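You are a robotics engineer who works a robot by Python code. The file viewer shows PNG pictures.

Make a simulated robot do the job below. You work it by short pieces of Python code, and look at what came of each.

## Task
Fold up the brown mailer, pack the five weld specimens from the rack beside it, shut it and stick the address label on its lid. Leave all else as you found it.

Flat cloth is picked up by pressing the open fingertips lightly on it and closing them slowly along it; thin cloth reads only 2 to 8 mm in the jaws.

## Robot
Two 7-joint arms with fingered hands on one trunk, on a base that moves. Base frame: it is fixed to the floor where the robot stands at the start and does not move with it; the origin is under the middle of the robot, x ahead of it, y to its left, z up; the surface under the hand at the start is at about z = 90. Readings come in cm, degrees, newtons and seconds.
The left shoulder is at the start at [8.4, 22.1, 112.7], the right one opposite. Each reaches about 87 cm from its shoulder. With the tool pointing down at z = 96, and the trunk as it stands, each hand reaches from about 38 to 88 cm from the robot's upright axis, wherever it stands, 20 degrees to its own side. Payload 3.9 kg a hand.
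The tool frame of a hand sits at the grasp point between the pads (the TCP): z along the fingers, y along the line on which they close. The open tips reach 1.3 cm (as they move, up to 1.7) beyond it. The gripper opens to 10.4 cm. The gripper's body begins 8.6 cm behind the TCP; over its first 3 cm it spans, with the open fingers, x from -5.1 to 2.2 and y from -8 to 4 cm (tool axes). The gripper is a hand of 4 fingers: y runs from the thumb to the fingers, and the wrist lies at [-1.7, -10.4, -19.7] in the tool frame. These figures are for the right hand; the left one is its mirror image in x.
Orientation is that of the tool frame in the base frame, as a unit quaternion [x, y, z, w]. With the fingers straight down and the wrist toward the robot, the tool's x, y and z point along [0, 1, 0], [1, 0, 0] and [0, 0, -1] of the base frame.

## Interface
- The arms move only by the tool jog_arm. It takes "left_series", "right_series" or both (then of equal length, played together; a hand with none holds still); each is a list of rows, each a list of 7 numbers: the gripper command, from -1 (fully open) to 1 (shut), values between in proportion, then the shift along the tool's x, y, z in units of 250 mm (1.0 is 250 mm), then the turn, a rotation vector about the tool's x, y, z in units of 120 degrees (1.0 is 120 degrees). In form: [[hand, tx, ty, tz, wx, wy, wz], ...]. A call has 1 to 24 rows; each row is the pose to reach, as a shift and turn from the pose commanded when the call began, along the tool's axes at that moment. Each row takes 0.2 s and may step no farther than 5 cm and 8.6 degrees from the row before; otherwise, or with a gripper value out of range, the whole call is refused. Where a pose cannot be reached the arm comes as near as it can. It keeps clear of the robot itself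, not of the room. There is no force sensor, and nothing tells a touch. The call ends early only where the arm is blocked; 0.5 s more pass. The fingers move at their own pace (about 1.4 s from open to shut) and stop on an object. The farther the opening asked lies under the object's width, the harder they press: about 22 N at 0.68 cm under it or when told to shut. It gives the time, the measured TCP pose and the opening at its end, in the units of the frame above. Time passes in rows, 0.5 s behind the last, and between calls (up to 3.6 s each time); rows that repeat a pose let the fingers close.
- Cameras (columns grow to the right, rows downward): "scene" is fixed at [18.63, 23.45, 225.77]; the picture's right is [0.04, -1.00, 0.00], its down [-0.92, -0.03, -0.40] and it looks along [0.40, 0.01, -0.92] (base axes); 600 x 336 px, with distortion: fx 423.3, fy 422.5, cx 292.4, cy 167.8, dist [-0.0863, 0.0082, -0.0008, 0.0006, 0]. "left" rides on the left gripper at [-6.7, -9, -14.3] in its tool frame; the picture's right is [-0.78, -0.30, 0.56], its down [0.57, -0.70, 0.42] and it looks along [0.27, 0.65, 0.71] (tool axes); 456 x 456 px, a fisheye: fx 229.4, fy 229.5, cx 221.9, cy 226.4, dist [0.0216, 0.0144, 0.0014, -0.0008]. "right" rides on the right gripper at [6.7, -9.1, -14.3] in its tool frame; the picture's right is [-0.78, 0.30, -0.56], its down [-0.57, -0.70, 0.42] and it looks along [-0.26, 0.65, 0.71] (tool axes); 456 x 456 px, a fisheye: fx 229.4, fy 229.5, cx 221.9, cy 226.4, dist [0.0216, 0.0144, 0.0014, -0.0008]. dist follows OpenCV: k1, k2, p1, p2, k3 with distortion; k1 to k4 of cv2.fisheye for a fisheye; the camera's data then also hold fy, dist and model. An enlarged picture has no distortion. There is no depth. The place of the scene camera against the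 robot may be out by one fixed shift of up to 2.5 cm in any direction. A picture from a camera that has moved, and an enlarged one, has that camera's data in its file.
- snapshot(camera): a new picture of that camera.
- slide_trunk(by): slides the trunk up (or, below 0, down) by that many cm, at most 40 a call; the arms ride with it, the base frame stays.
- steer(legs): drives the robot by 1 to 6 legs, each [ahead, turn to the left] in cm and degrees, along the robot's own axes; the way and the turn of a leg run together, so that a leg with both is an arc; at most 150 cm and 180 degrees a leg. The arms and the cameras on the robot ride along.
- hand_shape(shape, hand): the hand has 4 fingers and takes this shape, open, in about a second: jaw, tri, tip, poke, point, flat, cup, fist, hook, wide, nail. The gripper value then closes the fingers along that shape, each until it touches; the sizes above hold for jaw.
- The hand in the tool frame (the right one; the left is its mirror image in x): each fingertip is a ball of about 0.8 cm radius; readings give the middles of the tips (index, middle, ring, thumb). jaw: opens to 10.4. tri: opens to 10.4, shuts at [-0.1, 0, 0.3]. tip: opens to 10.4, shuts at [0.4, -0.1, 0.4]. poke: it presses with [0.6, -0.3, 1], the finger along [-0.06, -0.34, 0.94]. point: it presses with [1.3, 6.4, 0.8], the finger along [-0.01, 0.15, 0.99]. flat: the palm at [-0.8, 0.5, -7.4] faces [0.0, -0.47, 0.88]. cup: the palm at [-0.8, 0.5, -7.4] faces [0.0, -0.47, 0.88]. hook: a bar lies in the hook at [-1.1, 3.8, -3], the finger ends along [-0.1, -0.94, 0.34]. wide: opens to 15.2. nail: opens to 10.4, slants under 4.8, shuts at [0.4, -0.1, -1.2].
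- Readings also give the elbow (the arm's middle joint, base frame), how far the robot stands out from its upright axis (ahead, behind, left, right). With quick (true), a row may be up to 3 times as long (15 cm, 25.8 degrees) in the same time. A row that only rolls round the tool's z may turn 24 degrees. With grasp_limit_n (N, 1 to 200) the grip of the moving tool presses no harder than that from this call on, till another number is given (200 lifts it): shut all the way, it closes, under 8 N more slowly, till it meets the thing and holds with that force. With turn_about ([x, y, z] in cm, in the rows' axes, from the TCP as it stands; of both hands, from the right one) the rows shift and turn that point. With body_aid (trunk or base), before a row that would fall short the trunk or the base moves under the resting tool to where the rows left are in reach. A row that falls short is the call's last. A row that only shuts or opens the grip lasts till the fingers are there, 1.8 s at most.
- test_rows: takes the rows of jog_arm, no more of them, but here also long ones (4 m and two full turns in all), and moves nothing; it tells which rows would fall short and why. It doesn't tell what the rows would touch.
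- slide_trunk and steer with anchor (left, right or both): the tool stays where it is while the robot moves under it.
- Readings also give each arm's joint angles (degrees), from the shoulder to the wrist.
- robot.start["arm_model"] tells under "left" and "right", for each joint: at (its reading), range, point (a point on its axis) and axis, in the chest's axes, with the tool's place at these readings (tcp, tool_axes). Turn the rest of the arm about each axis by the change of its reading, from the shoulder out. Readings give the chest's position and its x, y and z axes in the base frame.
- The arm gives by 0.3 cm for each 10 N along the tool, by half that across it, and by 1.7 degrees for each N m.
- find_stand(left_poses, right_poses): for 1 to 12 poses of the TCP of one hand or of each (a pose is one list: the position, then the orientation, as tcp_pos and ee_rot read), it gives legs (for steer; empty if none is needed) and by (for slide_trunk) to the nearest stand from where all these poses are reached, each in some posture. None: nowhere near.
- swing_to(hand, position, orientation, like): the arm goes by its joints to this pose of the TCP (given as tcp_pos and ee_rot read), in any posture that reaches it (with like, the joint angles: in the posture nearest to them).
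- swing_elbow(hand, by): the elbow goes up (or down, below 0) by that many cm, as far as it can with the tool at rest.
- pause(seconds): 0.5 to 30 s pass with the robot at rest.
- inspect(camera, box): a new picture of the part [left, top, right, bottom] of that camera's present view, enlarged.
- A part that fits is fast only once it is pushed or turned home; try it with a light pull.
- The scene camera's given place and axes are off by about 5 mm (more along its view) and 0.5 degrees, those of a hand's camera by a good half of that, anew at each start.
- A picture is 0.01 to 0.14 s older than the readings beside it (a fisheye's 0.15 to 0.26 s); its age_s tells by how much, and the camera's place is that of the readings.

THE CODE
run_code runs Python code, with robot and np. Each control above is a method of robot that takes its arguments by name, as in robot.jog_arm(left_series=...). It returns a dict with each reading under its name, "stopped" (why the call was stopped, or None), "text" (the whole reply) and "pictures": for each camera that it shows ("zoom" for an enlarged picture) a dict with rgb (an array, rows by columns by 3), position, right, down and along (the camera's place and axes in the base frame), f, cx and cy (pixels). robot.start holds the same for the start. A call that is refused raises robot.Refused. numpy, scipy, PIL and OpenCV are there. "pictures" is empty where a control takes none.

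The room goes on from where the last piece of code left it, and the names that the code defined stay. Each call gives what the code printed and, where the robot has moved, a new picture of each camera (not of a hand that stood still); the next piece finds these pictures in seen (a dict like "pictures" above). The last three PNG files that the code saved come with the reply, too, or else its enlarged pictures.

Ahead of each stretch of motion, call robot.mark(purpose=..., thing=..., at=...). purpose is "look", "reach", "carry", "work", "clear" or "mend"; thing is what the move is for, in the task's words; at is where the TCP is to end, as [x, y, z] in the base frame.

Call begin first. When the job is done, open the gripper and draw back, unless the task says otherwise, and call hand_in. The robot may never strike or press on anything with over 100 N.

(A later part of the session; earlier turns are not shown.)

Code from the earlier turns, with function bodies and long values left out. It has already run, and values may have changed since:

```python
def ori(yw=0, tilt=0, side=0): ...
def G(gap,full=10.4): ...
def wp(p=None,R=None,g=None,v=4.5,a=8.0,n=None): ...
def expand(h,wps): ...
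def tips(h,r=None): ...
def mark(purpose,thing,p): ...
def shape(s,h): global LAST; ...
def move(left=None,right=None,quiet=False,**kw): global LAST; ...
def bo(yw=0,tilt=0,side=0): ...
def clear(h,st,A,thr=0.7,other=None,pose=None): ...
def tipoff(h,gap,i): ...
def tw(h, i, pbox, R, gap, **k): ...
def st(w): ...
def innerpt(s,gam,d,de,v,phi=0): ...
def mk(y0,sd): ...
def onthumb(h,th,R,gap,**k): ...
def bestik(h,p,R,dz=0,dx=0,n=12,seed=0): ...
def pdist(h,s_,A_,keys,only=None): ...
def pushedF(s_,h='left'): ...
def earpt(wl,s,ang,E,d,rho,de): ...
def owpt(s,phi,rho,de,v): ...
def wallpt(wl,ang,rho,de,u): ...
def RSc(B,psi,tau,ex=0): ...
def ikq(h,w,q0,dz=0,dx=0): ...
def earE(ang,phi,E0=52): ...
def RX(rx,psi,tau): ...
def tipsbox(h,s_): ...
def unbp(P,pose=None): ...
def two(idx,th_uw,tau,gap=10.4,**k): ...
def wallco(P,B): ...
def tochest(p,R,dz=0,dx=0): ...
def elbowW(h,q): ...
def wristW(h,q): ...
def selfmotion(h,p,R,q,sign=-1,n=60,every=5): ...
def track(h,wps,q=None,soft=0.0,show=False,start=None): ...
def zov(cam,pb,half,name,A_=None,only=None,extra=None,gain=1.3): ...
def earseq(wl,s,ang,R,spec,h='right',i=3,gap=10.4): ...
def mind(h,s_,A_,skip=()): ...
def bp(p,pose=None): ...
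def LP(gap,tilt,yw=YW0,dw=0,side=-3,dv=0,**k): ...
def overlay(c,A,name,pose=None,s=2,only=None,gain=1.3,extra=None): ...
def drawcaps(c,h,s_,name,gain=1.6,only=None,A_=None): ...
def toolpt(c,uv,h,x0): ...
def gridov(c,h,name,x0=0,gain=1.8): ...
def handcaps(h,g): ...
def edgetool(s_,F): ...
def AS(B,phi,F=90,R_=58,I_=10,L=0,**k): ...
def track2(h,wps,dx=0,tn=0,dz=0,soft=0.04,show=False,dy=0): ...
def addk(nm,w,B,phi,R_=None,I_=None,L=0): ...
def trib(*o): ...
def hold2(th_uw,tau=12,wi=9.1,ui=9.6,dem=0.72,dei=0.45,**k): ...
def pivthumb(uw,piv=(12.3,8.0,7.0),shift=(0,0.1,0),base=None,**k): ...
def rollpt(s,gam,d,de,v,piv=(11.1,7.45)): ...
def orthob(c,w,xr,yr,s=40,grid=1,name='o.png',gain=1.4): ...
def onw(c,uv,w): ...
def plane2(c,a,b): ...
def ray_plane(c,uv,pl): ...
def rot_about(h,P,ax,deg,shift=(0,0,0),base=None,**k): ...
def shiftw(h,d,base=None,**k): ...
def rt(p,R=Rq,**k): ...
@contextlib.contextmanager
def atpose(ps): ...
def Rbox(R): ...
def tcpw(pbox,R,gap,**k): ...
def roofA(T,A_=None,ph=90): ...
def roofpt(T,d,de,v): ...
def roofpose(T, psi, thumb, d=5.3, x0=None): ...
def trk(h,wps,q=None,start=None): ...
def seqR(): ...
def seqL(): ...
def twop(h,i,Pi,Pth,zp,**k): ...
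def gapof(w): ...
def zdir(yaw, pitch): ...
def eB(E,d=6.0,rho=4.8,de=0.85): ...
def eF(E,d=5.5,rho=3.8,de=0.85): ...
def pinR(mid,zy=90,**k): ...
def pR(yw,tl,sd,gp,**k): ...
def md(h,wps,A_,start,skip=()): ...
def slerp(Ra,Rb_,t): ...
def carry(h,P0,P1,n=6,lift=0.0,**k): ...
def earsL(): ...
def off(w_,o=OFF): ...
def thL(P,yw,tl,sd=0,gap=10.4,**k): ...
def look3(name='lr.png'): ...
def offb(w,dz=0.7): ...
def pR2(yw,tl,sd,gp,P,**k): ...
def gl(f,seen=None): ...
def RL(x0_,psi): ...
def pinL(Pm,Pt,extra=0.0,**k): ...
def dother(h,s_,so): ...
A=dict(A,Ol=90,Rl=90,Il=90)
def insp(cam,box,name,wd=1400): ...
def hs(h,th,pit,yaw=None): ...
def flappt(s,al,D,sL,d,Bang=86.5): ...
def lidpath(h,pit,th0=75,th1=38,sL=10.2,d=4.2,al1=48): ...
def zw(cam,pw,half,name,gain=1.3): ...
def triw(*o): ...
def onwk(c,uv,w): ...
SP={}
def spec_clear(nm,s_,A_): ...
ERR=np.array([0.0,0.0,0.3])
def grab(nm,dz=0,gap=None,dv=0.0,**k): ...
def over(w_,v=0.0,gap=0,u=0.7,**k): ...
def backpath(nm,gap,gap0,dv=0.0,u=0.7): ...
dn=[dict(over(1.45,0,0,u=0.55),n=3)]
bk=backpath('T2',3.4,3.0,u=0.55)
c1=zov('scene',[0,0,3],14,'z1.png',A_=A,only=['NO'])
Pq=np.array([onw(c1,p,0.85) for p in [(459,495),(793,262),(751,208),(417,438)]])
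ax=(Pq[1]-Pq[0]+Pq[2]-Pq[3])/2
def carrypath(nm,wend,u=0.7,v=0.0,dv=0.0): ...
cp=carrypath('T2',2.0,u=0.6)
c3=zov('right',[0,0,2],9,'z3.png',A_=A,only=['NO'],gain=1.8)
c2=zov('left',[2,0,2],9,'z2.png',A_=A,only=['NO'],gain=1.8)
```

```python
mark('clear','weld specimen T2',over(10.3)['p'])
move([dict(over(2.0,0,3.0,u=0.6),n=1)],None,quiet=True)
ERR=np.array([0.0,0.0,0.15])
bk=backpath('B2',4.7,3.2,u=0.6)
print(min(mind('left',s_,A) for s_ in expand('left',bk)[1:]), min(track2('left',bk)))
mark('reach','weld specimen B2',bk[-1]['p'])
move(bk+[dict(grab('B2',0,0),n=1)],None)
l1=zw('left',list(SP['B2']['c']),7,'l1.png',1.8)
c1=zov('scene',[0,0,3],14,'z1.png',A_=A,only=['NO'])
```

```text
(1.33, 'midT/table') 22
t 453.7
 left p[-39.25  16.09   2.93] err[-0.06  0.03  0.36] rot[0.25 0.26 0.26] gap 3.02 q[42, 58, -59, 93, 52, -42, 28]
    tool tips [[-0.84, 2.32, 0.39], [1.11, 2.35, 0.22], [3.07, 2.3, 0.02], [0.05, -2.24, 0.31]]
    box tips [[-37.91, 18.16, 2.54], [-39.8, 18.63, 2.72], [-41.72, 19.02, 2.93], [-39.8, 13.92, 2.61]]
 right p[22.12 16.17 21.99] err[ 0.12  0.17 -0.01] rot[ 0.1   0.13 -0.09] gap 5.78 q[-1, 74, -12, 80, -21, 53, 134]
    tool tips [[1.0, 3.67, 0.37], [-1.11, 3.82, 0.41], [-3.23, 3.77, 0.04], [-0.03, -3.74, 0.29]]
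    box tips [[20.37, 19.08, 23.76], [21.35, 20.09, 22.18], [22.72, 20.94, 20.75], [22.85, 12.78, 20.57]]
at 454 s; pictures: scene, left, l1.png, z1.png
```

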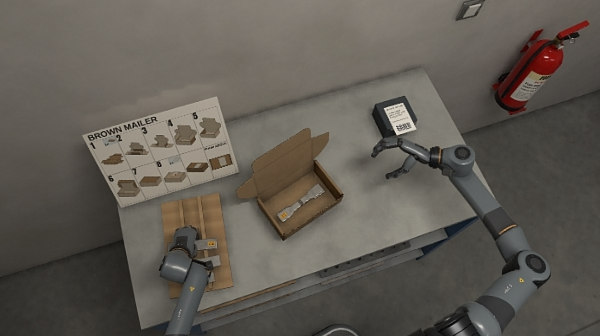

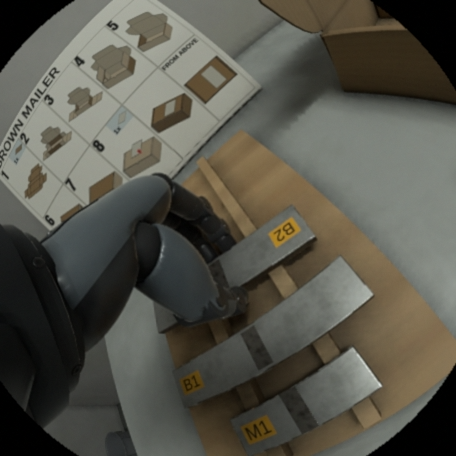

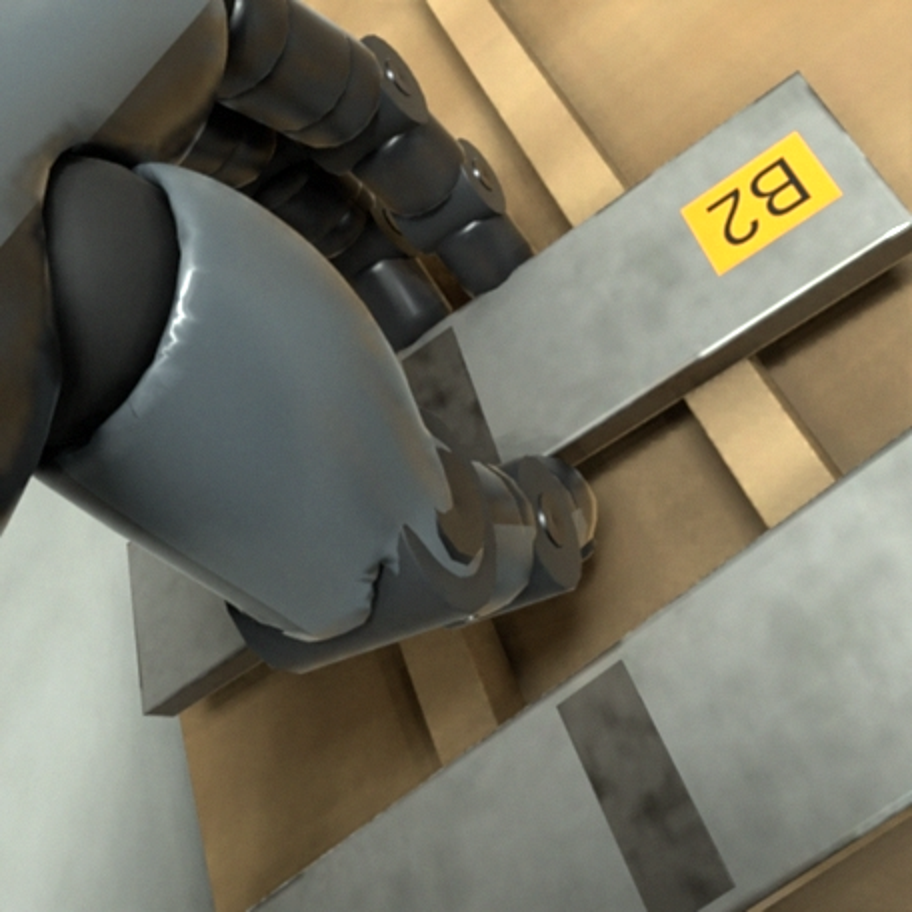

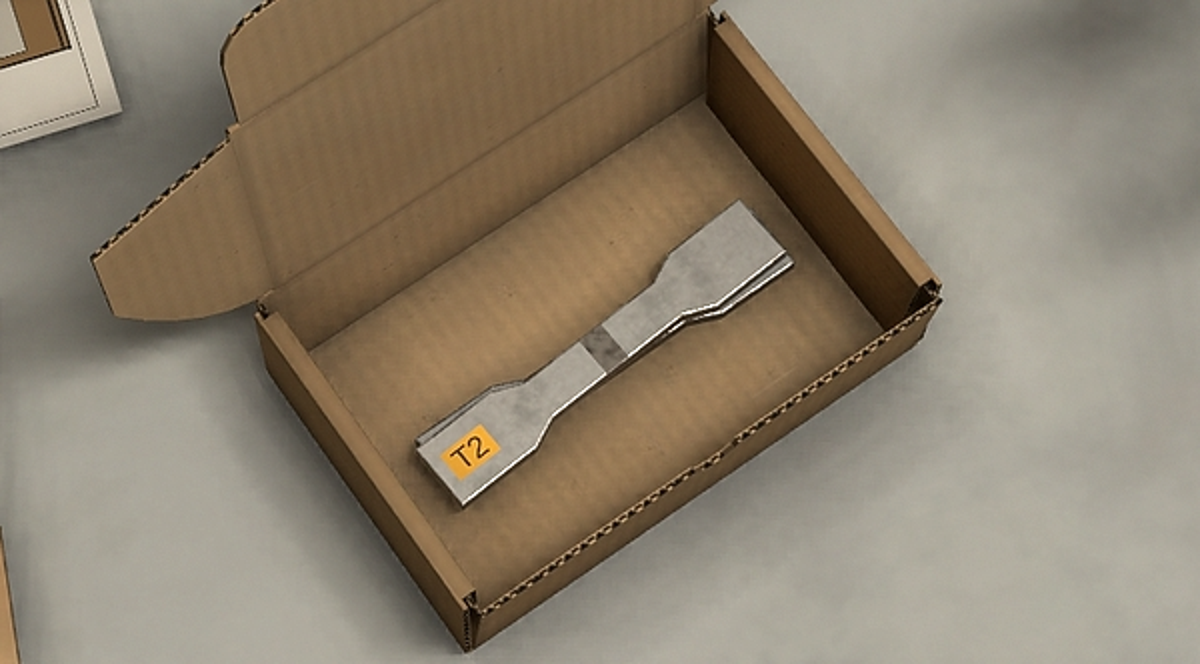

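```python
cp=carrypath('B2',2.45,u=0.8,v=-0.15)
mark('carry','weld specimen B2',cp[-1]['p'])
move(cp,None)
c3=zov('right',[0,0,2],9,'z3.png',A_=A,only=['NO'],gain=1.8)
c2=zov('left',[2,0,2],9,'z2.png',A_=A,only=['NO'],gain=1.8)
s2=zw('scene',[-40,8,2],6,'s2.png')
```

```text
t 458.0
 left p[-1.16 19.41  3.7 ] err[0.04 0.03 1.23] rot[ 1.4   0.5  -0.14] gap 1.02 q[64, 0, -75, 58, 24, -73, 86]
    tool tips [[-0.8, 0.77, 0.18], [1.12, 1.42, 0.38], [3.11, 1.41, -0.05], [-0.04, -1.23, 0.35]]
    box tips [[-0.59, 20.37, 3.54], [-2.62, 20.49, 3.36], [-4.53, 19.95, 3.79], [-0.8, 18.25, 3.32]]
 right p[22.02 15.64 22.05] err[ 0.02 -0.36  0.05] rot[0.25 0.03 0.01] gap 5.78 q[-1, 74, -11, 80, -21, 53, 134]
    tool tips [[1.0, 3.67, 0.37], [-1.11, 3.82, 0.41], [-3.23, 3.77, 0.04], [-0.03, -3.74, 0.29]]
    box tips [[20.27, 18.54, 23.82], [21.25, 19.56, 22.24], [22.62, 20.42, 20.82], [22.76, 12.25, 20.62]]
at 458 s; pictures: scene, left, z3.png, z2.png, s2.png
```

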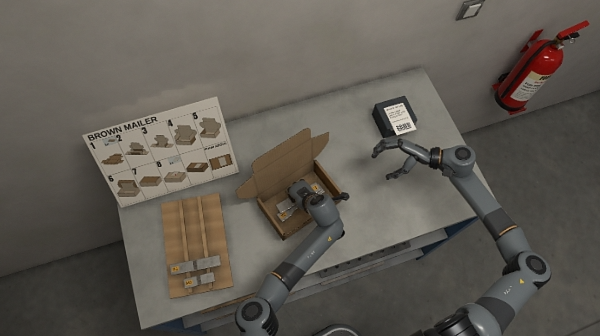

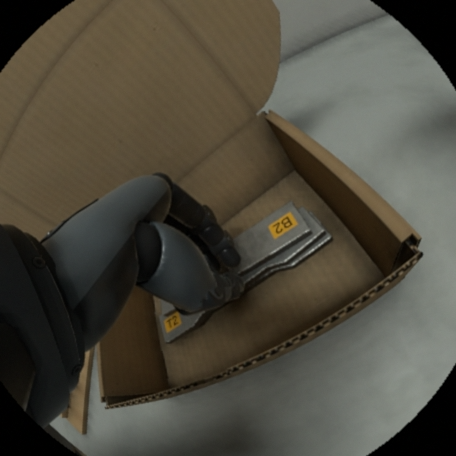

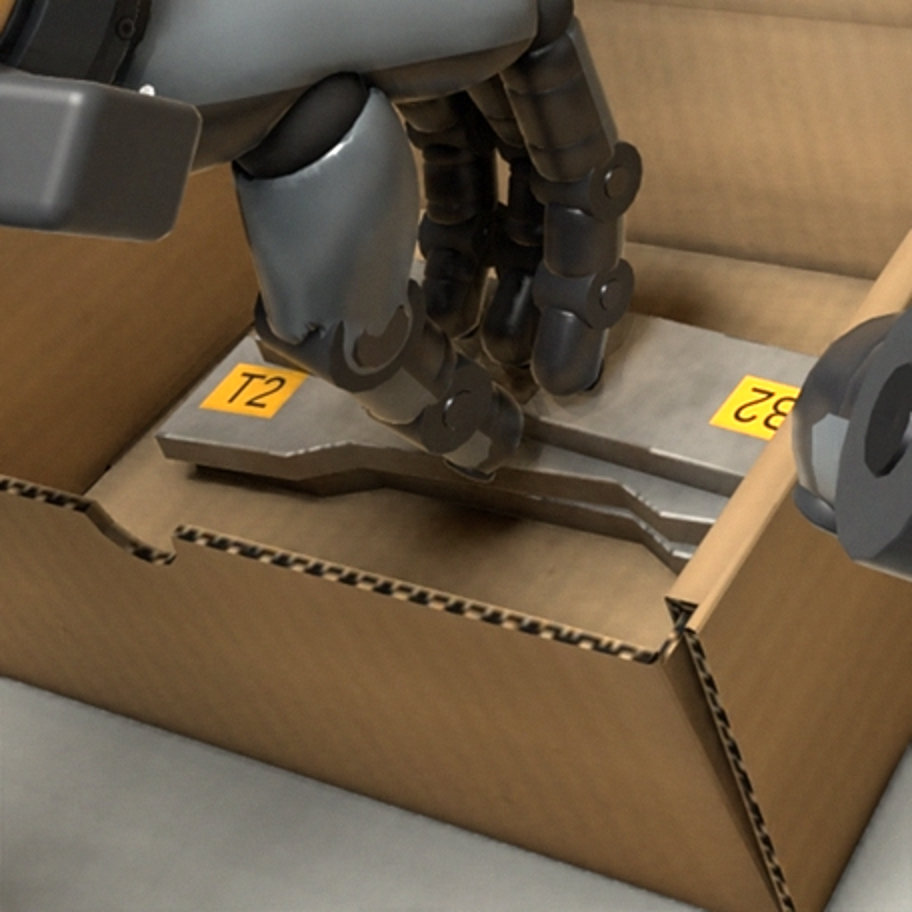

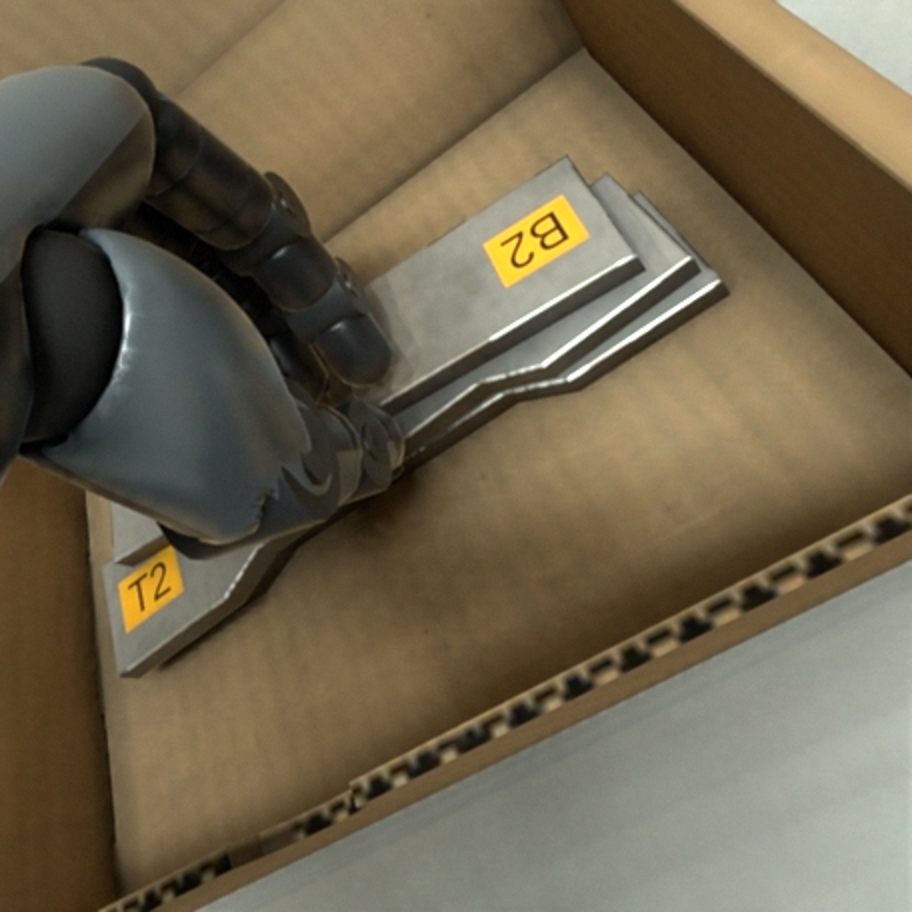

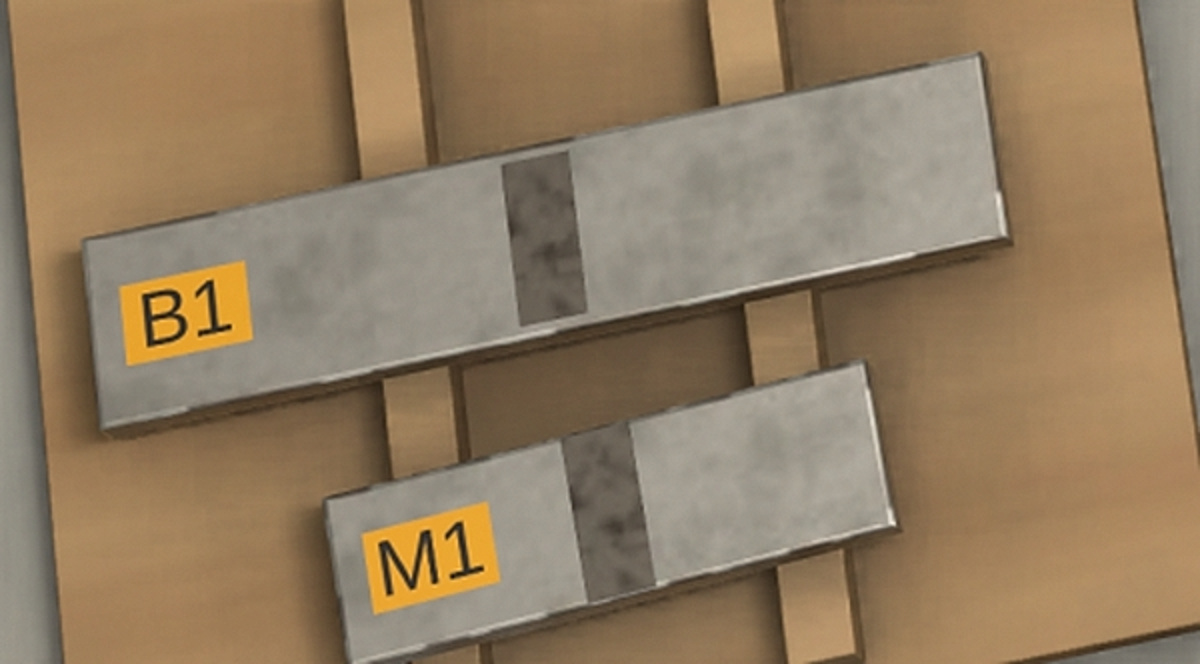

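```python
c1=zov('scene',[0,0,3],11,'z1.png',A_=A,only=['NO'])
print('B2 fr,br',onw(c2,(637,255),2.3),onw(c2,(567,155),2.3),'fl',onw(c2,(114,561),2.3))
print('T2 fr,br',onw(c2,(693,256),1.7),onw(c2,(607,173),1.7),'fl',onw(c2,(123,673),1.7),'bl',onw(c2,(104,566),1.7))
print(np.round([unbp(t) for t in tips('left')],2))
```

```text
B2 fr,br [ 8.05 -0.25  2.28] [8.21 3.12 2.28] fl [-8.09  0.6   2.28]
T2 fr,br [ 8.97 -0.67  1.69] [8.71 2.43 1.69] fl [-8.77 -2.07  1.69] bl [-9.1   1.02  1.69]
[[ 1.64  0.63  3.51]
 [-0.26  1.29  3.33]
 [-2.23  1.27  3.76]
 [ 0.88 -1.34  3.29]]
at 458 s; pictures: z1.png
```

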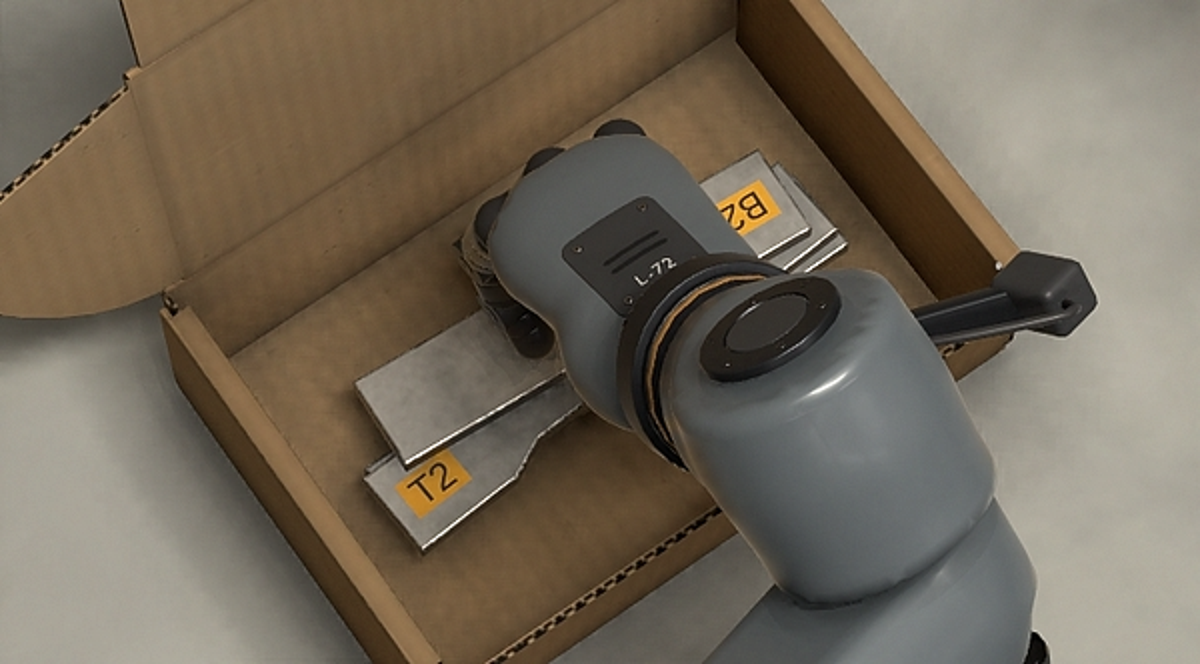

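```python
w1=shiftw('left',(0,0,0.8),n=1)
w2=rot_about('left',(0,1.8,2.3),[0,0,1],5,shift=(0,-1.5,0.8),n=4)
mark('mend','weld specimen B2: draw it square onto the stack',w2['p'])
move([w1,w2],None)
c2=zov('left',[2,0,2],9,'z2.png',A_=A,only=['NO'],gain=1.8)
c1=zov('scene',[0,0,3],11,'z1.png',A_=A,only=['NO'])
```

```text
t 459.7
 left p[-0.58 18.01  3.42] err[ 0.08 -0.05  0.15] rot[0.65 0.48 0.3 ] gap 0.0 q[64, -1, -76, 60, 24, -78, 92]
    tool tips [[-0.7, 0.55, 0.43], [1.1, 0.61, 0.31], [3.03, 0.47, 0.06], [0.07, -0.19, 0.22]]
    box tips [[-0.13, 18.78, 2.99], [-1.83, 18.2, 3.12], [-3.58, 17.38, 3.38], [-0.58, 17.81, 3.2]]
 right p[22.2  16.15 21.9 ] err[ 0.2   0.15 -0.1 ] rot[ 0.12  0.18 -0.22] gap 5.78 q[-1, 74, -11, 80, -21, 53, 134]
    tool tips [[1.0, 3.67, 0.37], [-1.11, 3.82, 0.41], [-3.23, 3.77, 0.04], [-0.03, -3.74, 0.29]]
    box tips [[20.46, 19.06, 23.67], [21.44, 20.07, 22.09], [22.81, 20.92, 20.66], [22.92, 12.76, 20.48]]
at 460 s; pictures: scene, left, z2.png, z1.png
```

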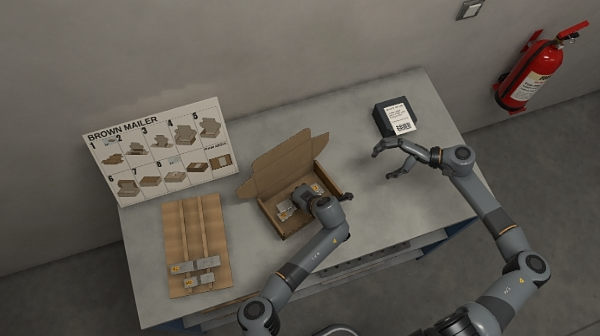

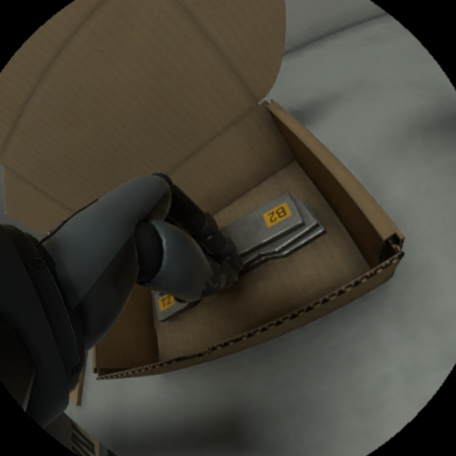

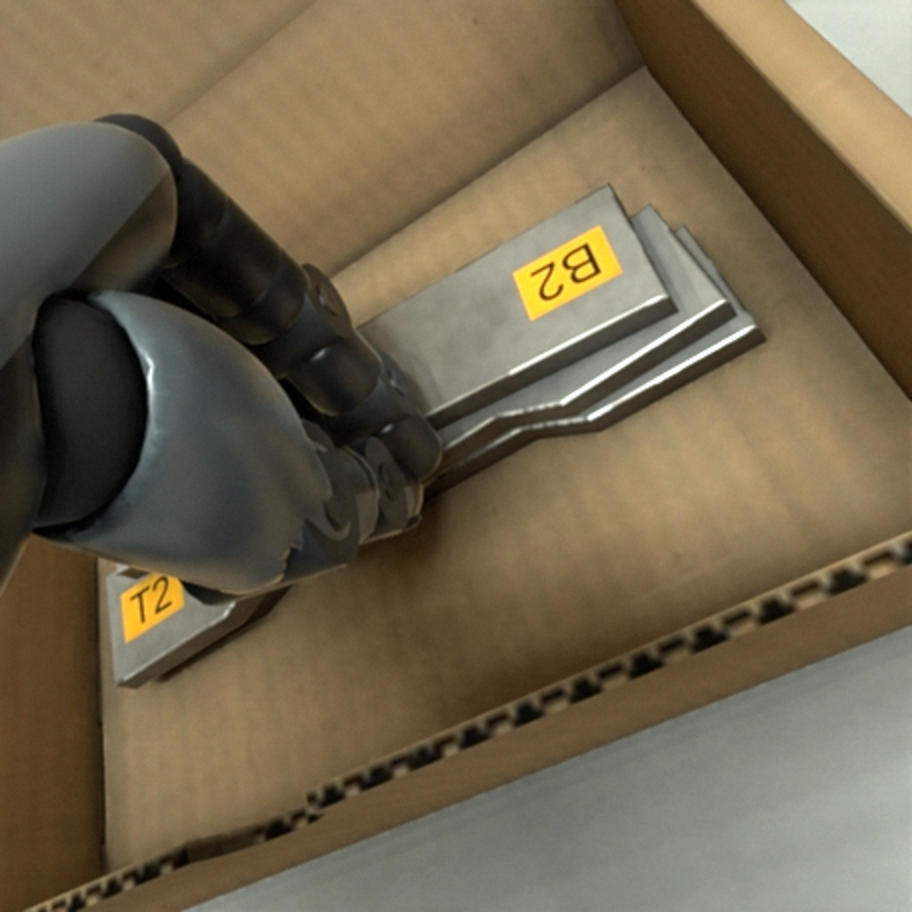

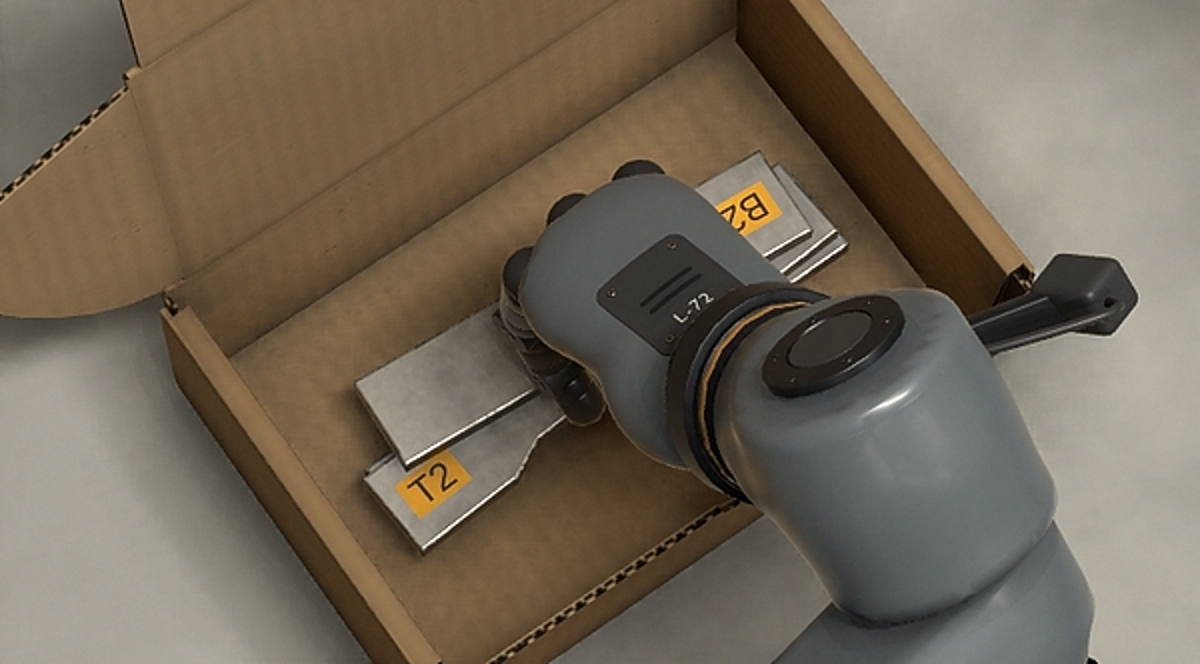

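```python
Lw=[tcpw((0.8,-0.6,4.7),bo(2,1),2.0,n=2),tcpw((0.8,1.55,4.7),bo(-3,4),4.7,n=3),tcpw((0.8,1.65,2.65),bo(-3,4),4.7,n=2),tcpw((0.8,-0.65,2.6),bo(3,2),4.7,n=4)]
for w in Lw: print(np.round(tipsbox('left',st(w)),1).tolist(),clear('left',st(w),A,0.7))
mark('mend','weld specimen B2: draw it square onto the stack',Lw[-1]['p'])
move(Lw,None)
c2=zov('left',[2,0,2],9,'z2.png',A_=A,only=['NO'],gain=1.8)
c1=zov('scene',[0,0,3],11,'z1.png',A_=A,only=['NO'])
```

```text
[[1.5, 1.2, 4.3], [-0.4, 1.2, 4.3], [-2.3, 1.1, 4.7], [0.9, -2.4, 4.4]] 
[[1.9, 4.6, 4.5], [-0.1, 4.7, 4.5], [-2.2, 4.8, 4.9], [0.6, -1.5, 4.2]] ringP/L:0.4 midP/L:0.5 ringM/L:0.5 midM/L:0.5 midP/B:0.7 ringM/B:0.7 midM/B:0.7
[[1.9, 4.7, 2.5], [-0.1, 4.8, 2.5], [-2.2, 4.9, 2.9], [0.6, -1.4, 2.2]] ringP/B:0.2 midP/B:0.2 ringM/B:0.3 midM/B:0.3 ringP/L:0.4 ringM/L:0.5
[[1.6, 2.5, 2.3], [-0.5, 2.4, 2.3], [-2.6, 2.3, 2.7], [1.0, -3.8, 2.2]] 
t 462.6
 left p[-0.92 18.74  2.81] err[ 0.14 -0.15  0.19] rot[ 0.39  0.13 -0.11] gap 4.71 q[63, -1, -76, 59, 21, -75, 91]
    tool tips [[-1.08, 3.17, 0.4], [1.14, 3.26, 0.36], [3.11, 3.2, -0.07], [-0.02, -3.15, 0.28]]
    box tips [[-0.9, 22.11, 2.54], [-3.04, 21.49, 2.59], [-4.88, 20.79, 3.01], [0.09, 15.77, 2.4]]
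 right p[22.17 16.15 21.9 ] err[ 0.17  0.15 -0.1 ] rot[ 0.12  0.18 -0.22] gap 5.78 q[-1, 74, -11, 80, -21, 53, 134]
    tool tips [[1.0, 3.67, 0.37], [-1.11, 3.82, 0.41], [-3.23, 3.77, 0.04], [-0.03, -3.74, 0.29]]
    box tips [[20.43, 19.06, 23.67], [21.41, 20.08, 22.09], [22.78, 20.92, 20.66], [22.89, 12.76, 20.48]]
at 463 s; pictures: scene, left, z2.png, z1.png
```

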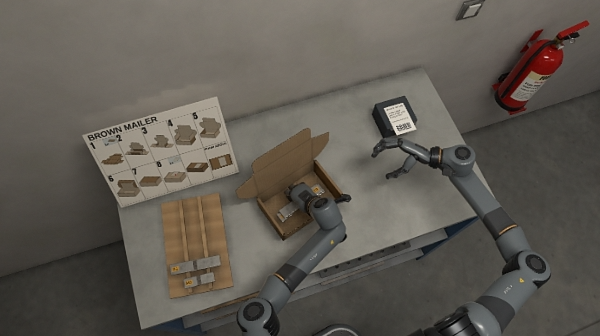

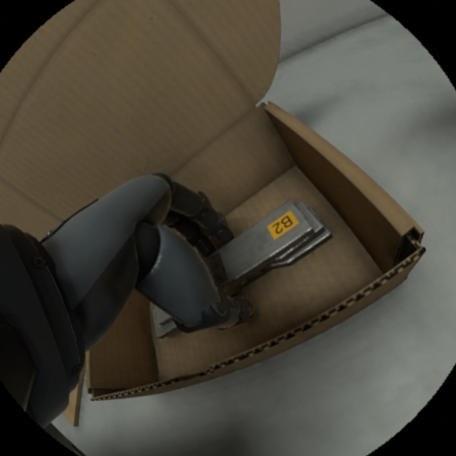

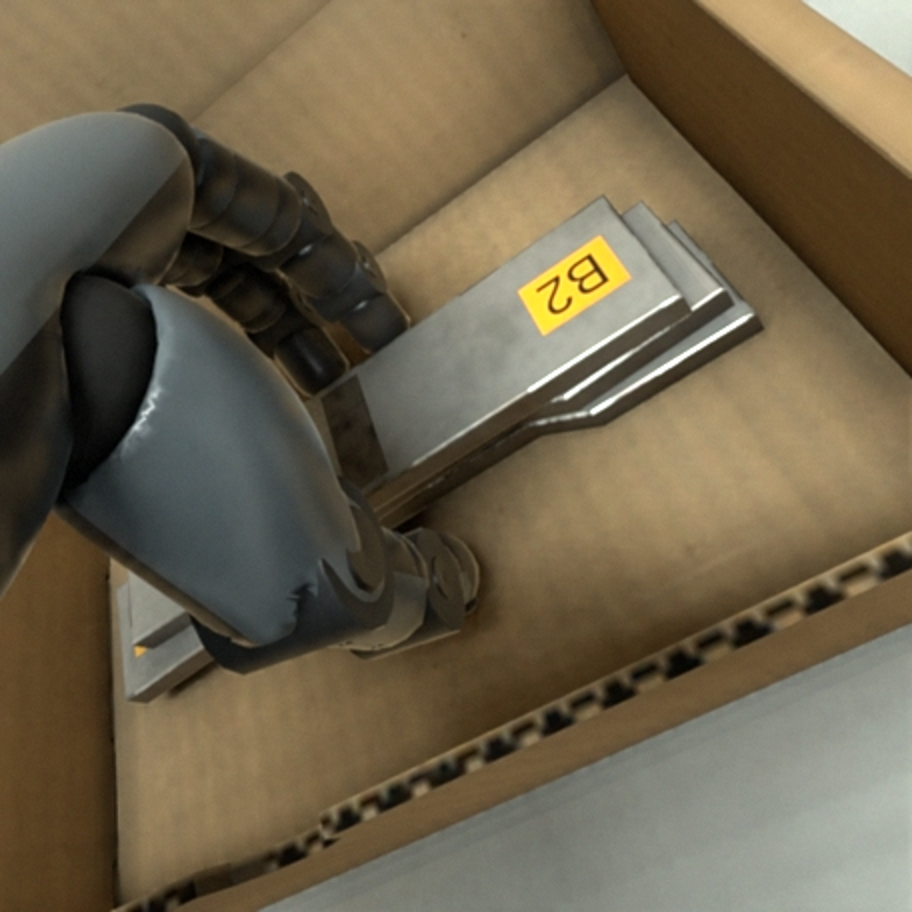

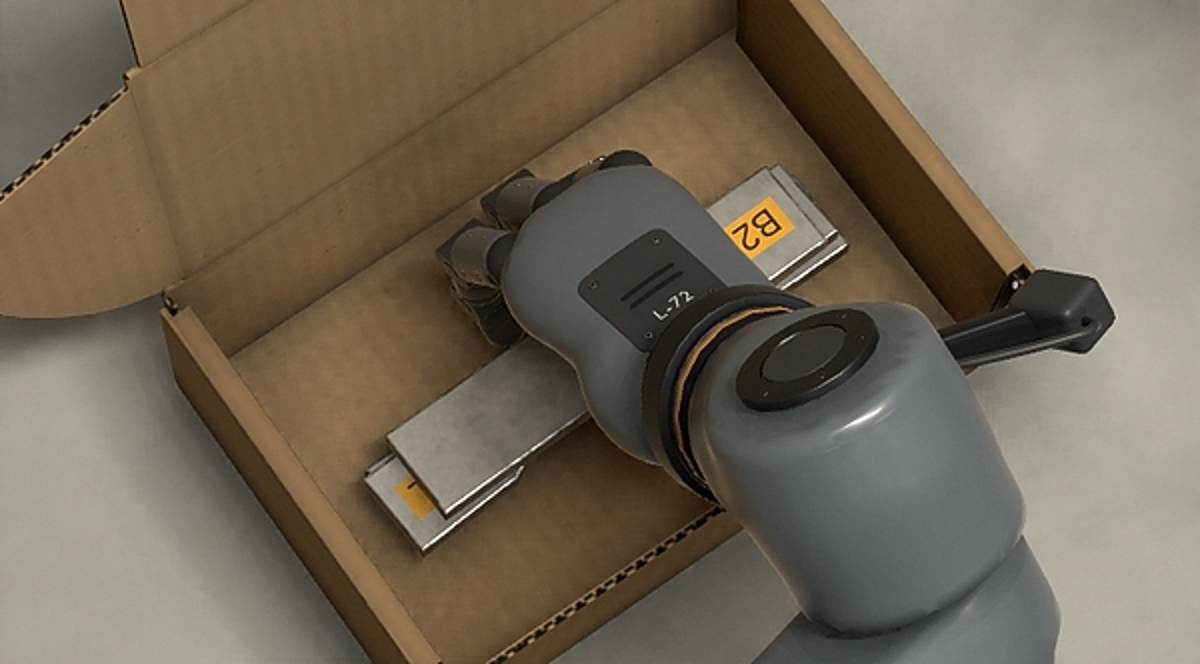

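```python
bk=backpath('B1',8,4.7,u=0.8,dv=0.6)
Lw=[tcpw((0.8,-0.1,4.2),bo(2,1),4.7,n=1)]+bk[:4]+[dict(grab('B1',3.6,10.4,0.6),n=2)]
print(min(mind('left',s_,A) for s_ in expand('left',Lw)[1:]), min(track2('left',Lw)))
mark('reach','weld specimen B1',grab('B1')['p'])
move(Lw,None)
shape('tri','left')
l1=zw('left',[-40.5,8,2.6],9,'l1.png',1.8)
c1=zov('scene',[0,0,3],11,'z1.png',A_=A,only=['NO'])
r1=zw('right',[-40,8,6],9,'r1.png',1.8)
```

```text
(2.22, 'midP/L') 22
t 466.0
 left p[-39.82  10.2    6.38] err[-0.02  0.01  0.21] rot[ 0.41 -0.02  0.04] gap 9.37 q[36, 70, -56, 111, 44, -46, 43]
    tool tips [[-1.12, 5.83, 0.29], [1.03, 5.84, 0.44], [3.54, 6.03, 0.04], [0.02, -5.93, 0.11]]
    box tips [[-37.99, 15.85, 6.13], [-40.12, 16.13, 5.98], [-42.59, 16.62, 6.39], [-40.57, 4.32, 6.23]]
 right p[21.99 16.03 21.97] err[-0.01  0.03 -0.03] rot[ 0.12  0.18 -0.22] gap 5.78 q[-1, 74, -11, 80, -21, 53, 134]
    tool tips [[1.0, 3.67, 0.37], [-1.11, 3.82, 0.41], [-3.23, 3.77, 0.04], [-0.03, -3.74, 0.29]]
    box tips [[20.25, 18.94, 23.74], [21.23, 19.95, 22.16], [22.6, 20.8, 20.73], [22.71, 12.63, 20.55]]
tri left [[-1.19, 5.93, 0.33], [1.07, 6.05, 0.37], [3.0, -0.67, -4.9], [0.02, -5.99, 0.13]] 9.59 None
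at 469 s; pictures: scene, left, l1.png, z1.png, r1.png
```

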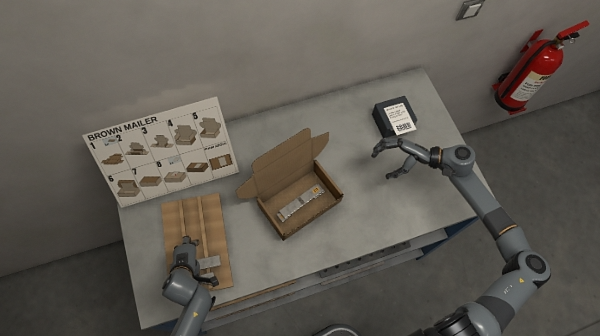

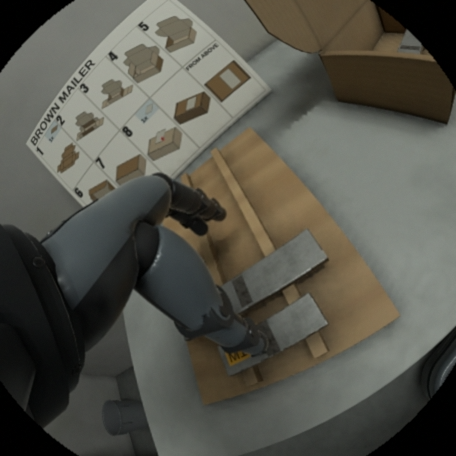

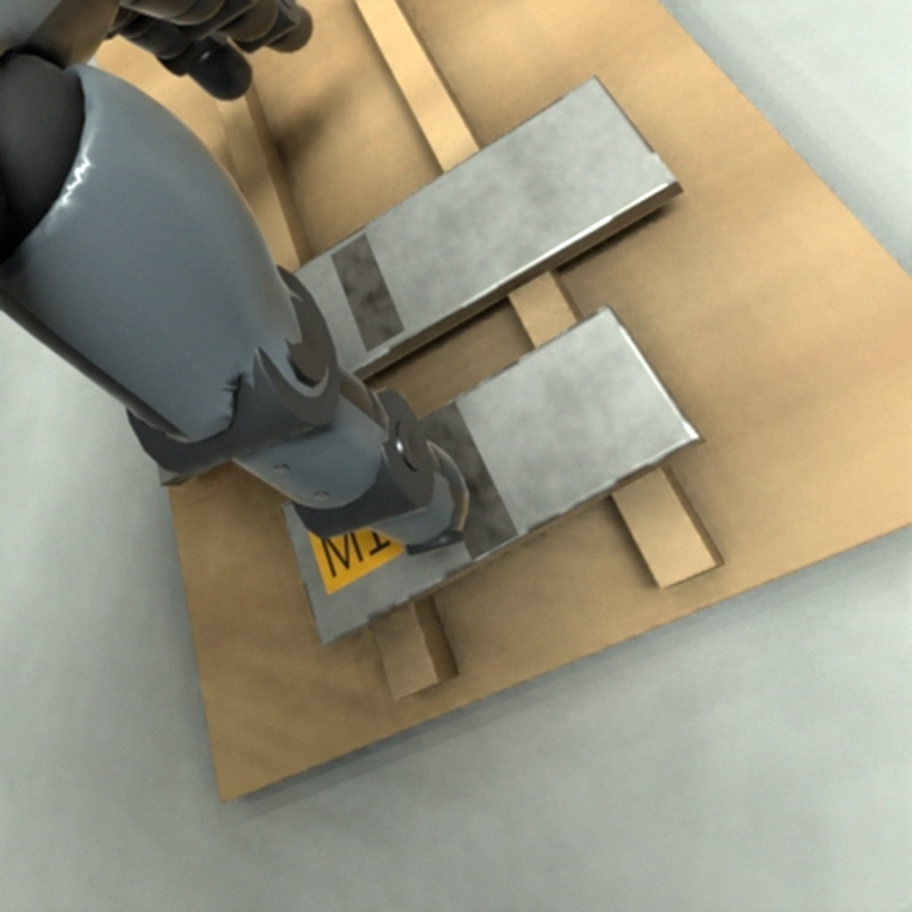

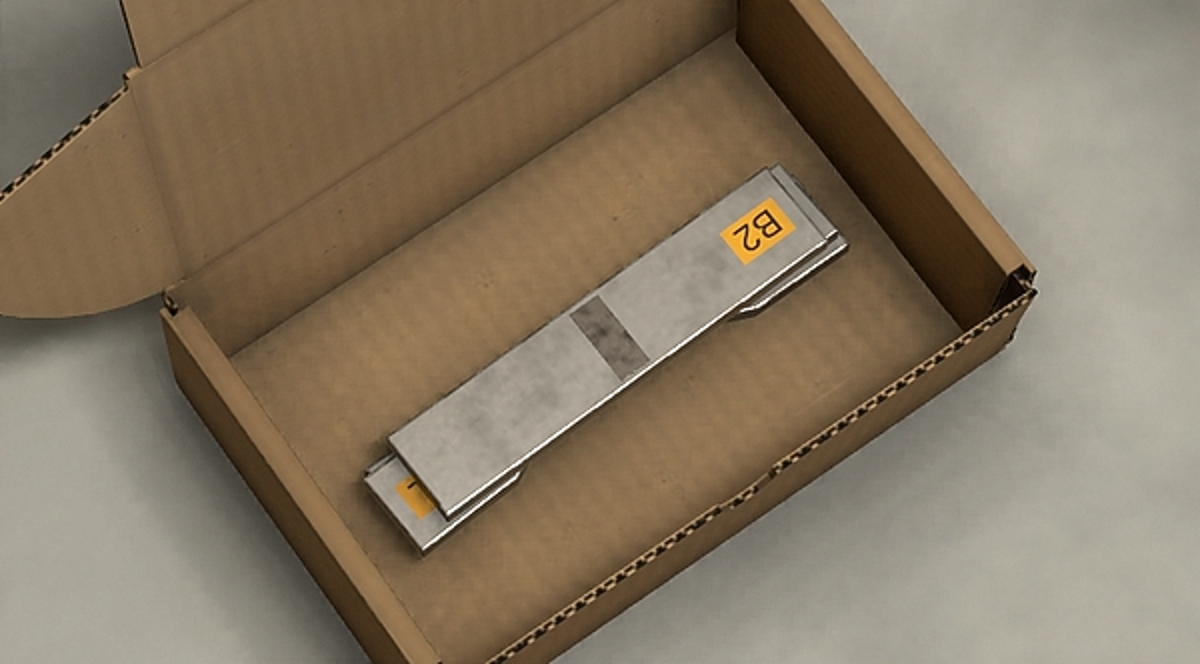

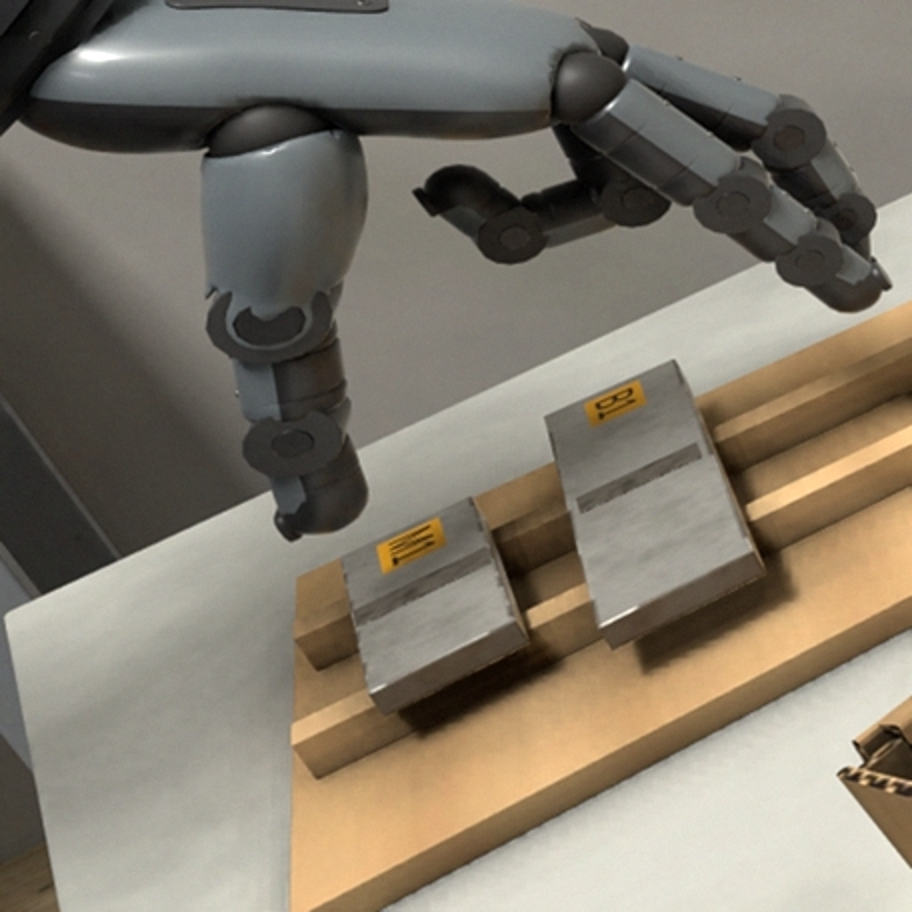

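```python
print('tri',triw((l1,(678,182)),(r1,(600,627))),triw((l1,(595,76)),(r1,(758,553))),triw((l1,(698,436)),(r1,(370,694))),triw((l1,(608,307)),(r1,(520,618))),triw((l1,(324,641)),(r1,(342,560))))
for w_ in (2.7,2.85):
    print(w_,'B1 fr,br',np.round(onwk(l1,(678,182),w_),2),np.round(onwk(l1,(595,76),w_),2),'front edge',np.round(onwk(l1,(356,368),w_),2),'weld',np.round(onwk(l1,(368,291),w_),2))
    print('   M1',[np.round(onwk(l1,p,w_),2).tolist() for p in[(324,641),(698,436),(608,307),(283,507)]])
print('rail top/bottom',triw((l1,(718,566)),(r1,(293,745))), 'board corner',triw((l1,(221,801)),(r1,(297,577))))
```

```text
tri (array([-32.81,   7.06,   2.65]), [0.09, 0.09]) (array([-32.4 ,  10.46,   2.54]), [0.11, 0.11]) (array([-35.96,   2.88,   2.62]), [0.12, 0.12]) (array([-35.79,   5.88,   2.59]), [0.04, 0.04]) (array([-45.57,   3.64,   2.52]), [0.15, 0.15])
2.7 B1 fr,br [-32.82   7.13   2.7 ] [-32.43  10.51   2.7 ] front edge [-41.84   8.31   2.7 ] weld [-40.56   9.79   2.7 ]
   M1 [[-45.49, 3.75, 2.7], [-35.97, 2.99, 2.7], [-35.79, 5.89, 2.7], [-45.3, 6.63, 2.7]]
2.85 B1 fr,br [-32.83   7.08   2.85] [-32.45  10.42   2.85] front edge [-41.79   8.25   2.85] weld [-40.5    9.71   2.85]
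   M1 [[-45.4, 3.72, 2.85], [-35.95, 2.97, 2.85], [-35.78, 5.84, 2.85], [-45.2, 6.58, 2.85]]
rail top/bottom (array([-37.28,   1.15,   1.8 ]), [0.07, 0.07]) board corner (array([-51.17,   2.47,   0.56]), [0.12, 0.12])
at 469 s; pictures: none, as the robot has not moved
```

```python
Rg=ori(-7.1,0,0); yh=Rg[:,1]
pB=np.array([-40.56,9.8,2.35])+1.85*yh-Rg@np.array([0.1,0,0])
Lw=[wp(pB+[0,0,2.2],Rg,G(7.0),n=3),wp(pB+[0,0,2.2],Rg,G(7.0),n=1),wp(pB,Rg,G(7.0),n=3)]
mark('reach','weld specimen B1',pB)
move(Lw,None)
r1=zw('right',[-40,9,3],6,'r1.png',1.8)
l1=zw('left',[-40.5,8,2.6],7,'l1.png',1.8)
```

```text
t 470.5
 left p[-40.27  11.65   2.78] err[-0.04  0.03  0.43] rot[0.45 0.14 0.2 ] gap 6.84 q[36, 65, -58, 103, 42, -43, 41]
    tool tips [[-1.07, 4.24, 0.46], [1.12, 4.21, 0.39], [3.01, -0.62, -5.39], [0.0, -4.44, 0.31]]
    box tips [[-38.7, 15.74, 2.35], [-40.88, 15.97, 2.43], [-43.32, 11.36, 8.18], [-40.8, 7.25, 2.44]]
 right p[22.02 16.06 21.95] err[ 0.02  0.06 -0.05] rot[ 0.12  0.18 -0.22] gap 5.78 q[-1, 74, -11, 80, -21, 53, 134]
    tool tips [[1.0, 3.67, 0.37], [-1.11, 3.82, 0.41], [-3.23, 3.77, 0.04], [-0.03, -3.74, 0.29]]
    box tips [[20.29, 18.97, 23.72], [21.26, 19.98, 22.14], [22.63, 20.83, 20.71], [22.75, 12.66, 20.53]]
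at 470 s; pictures: scene, left, r1.png, l1.png
```

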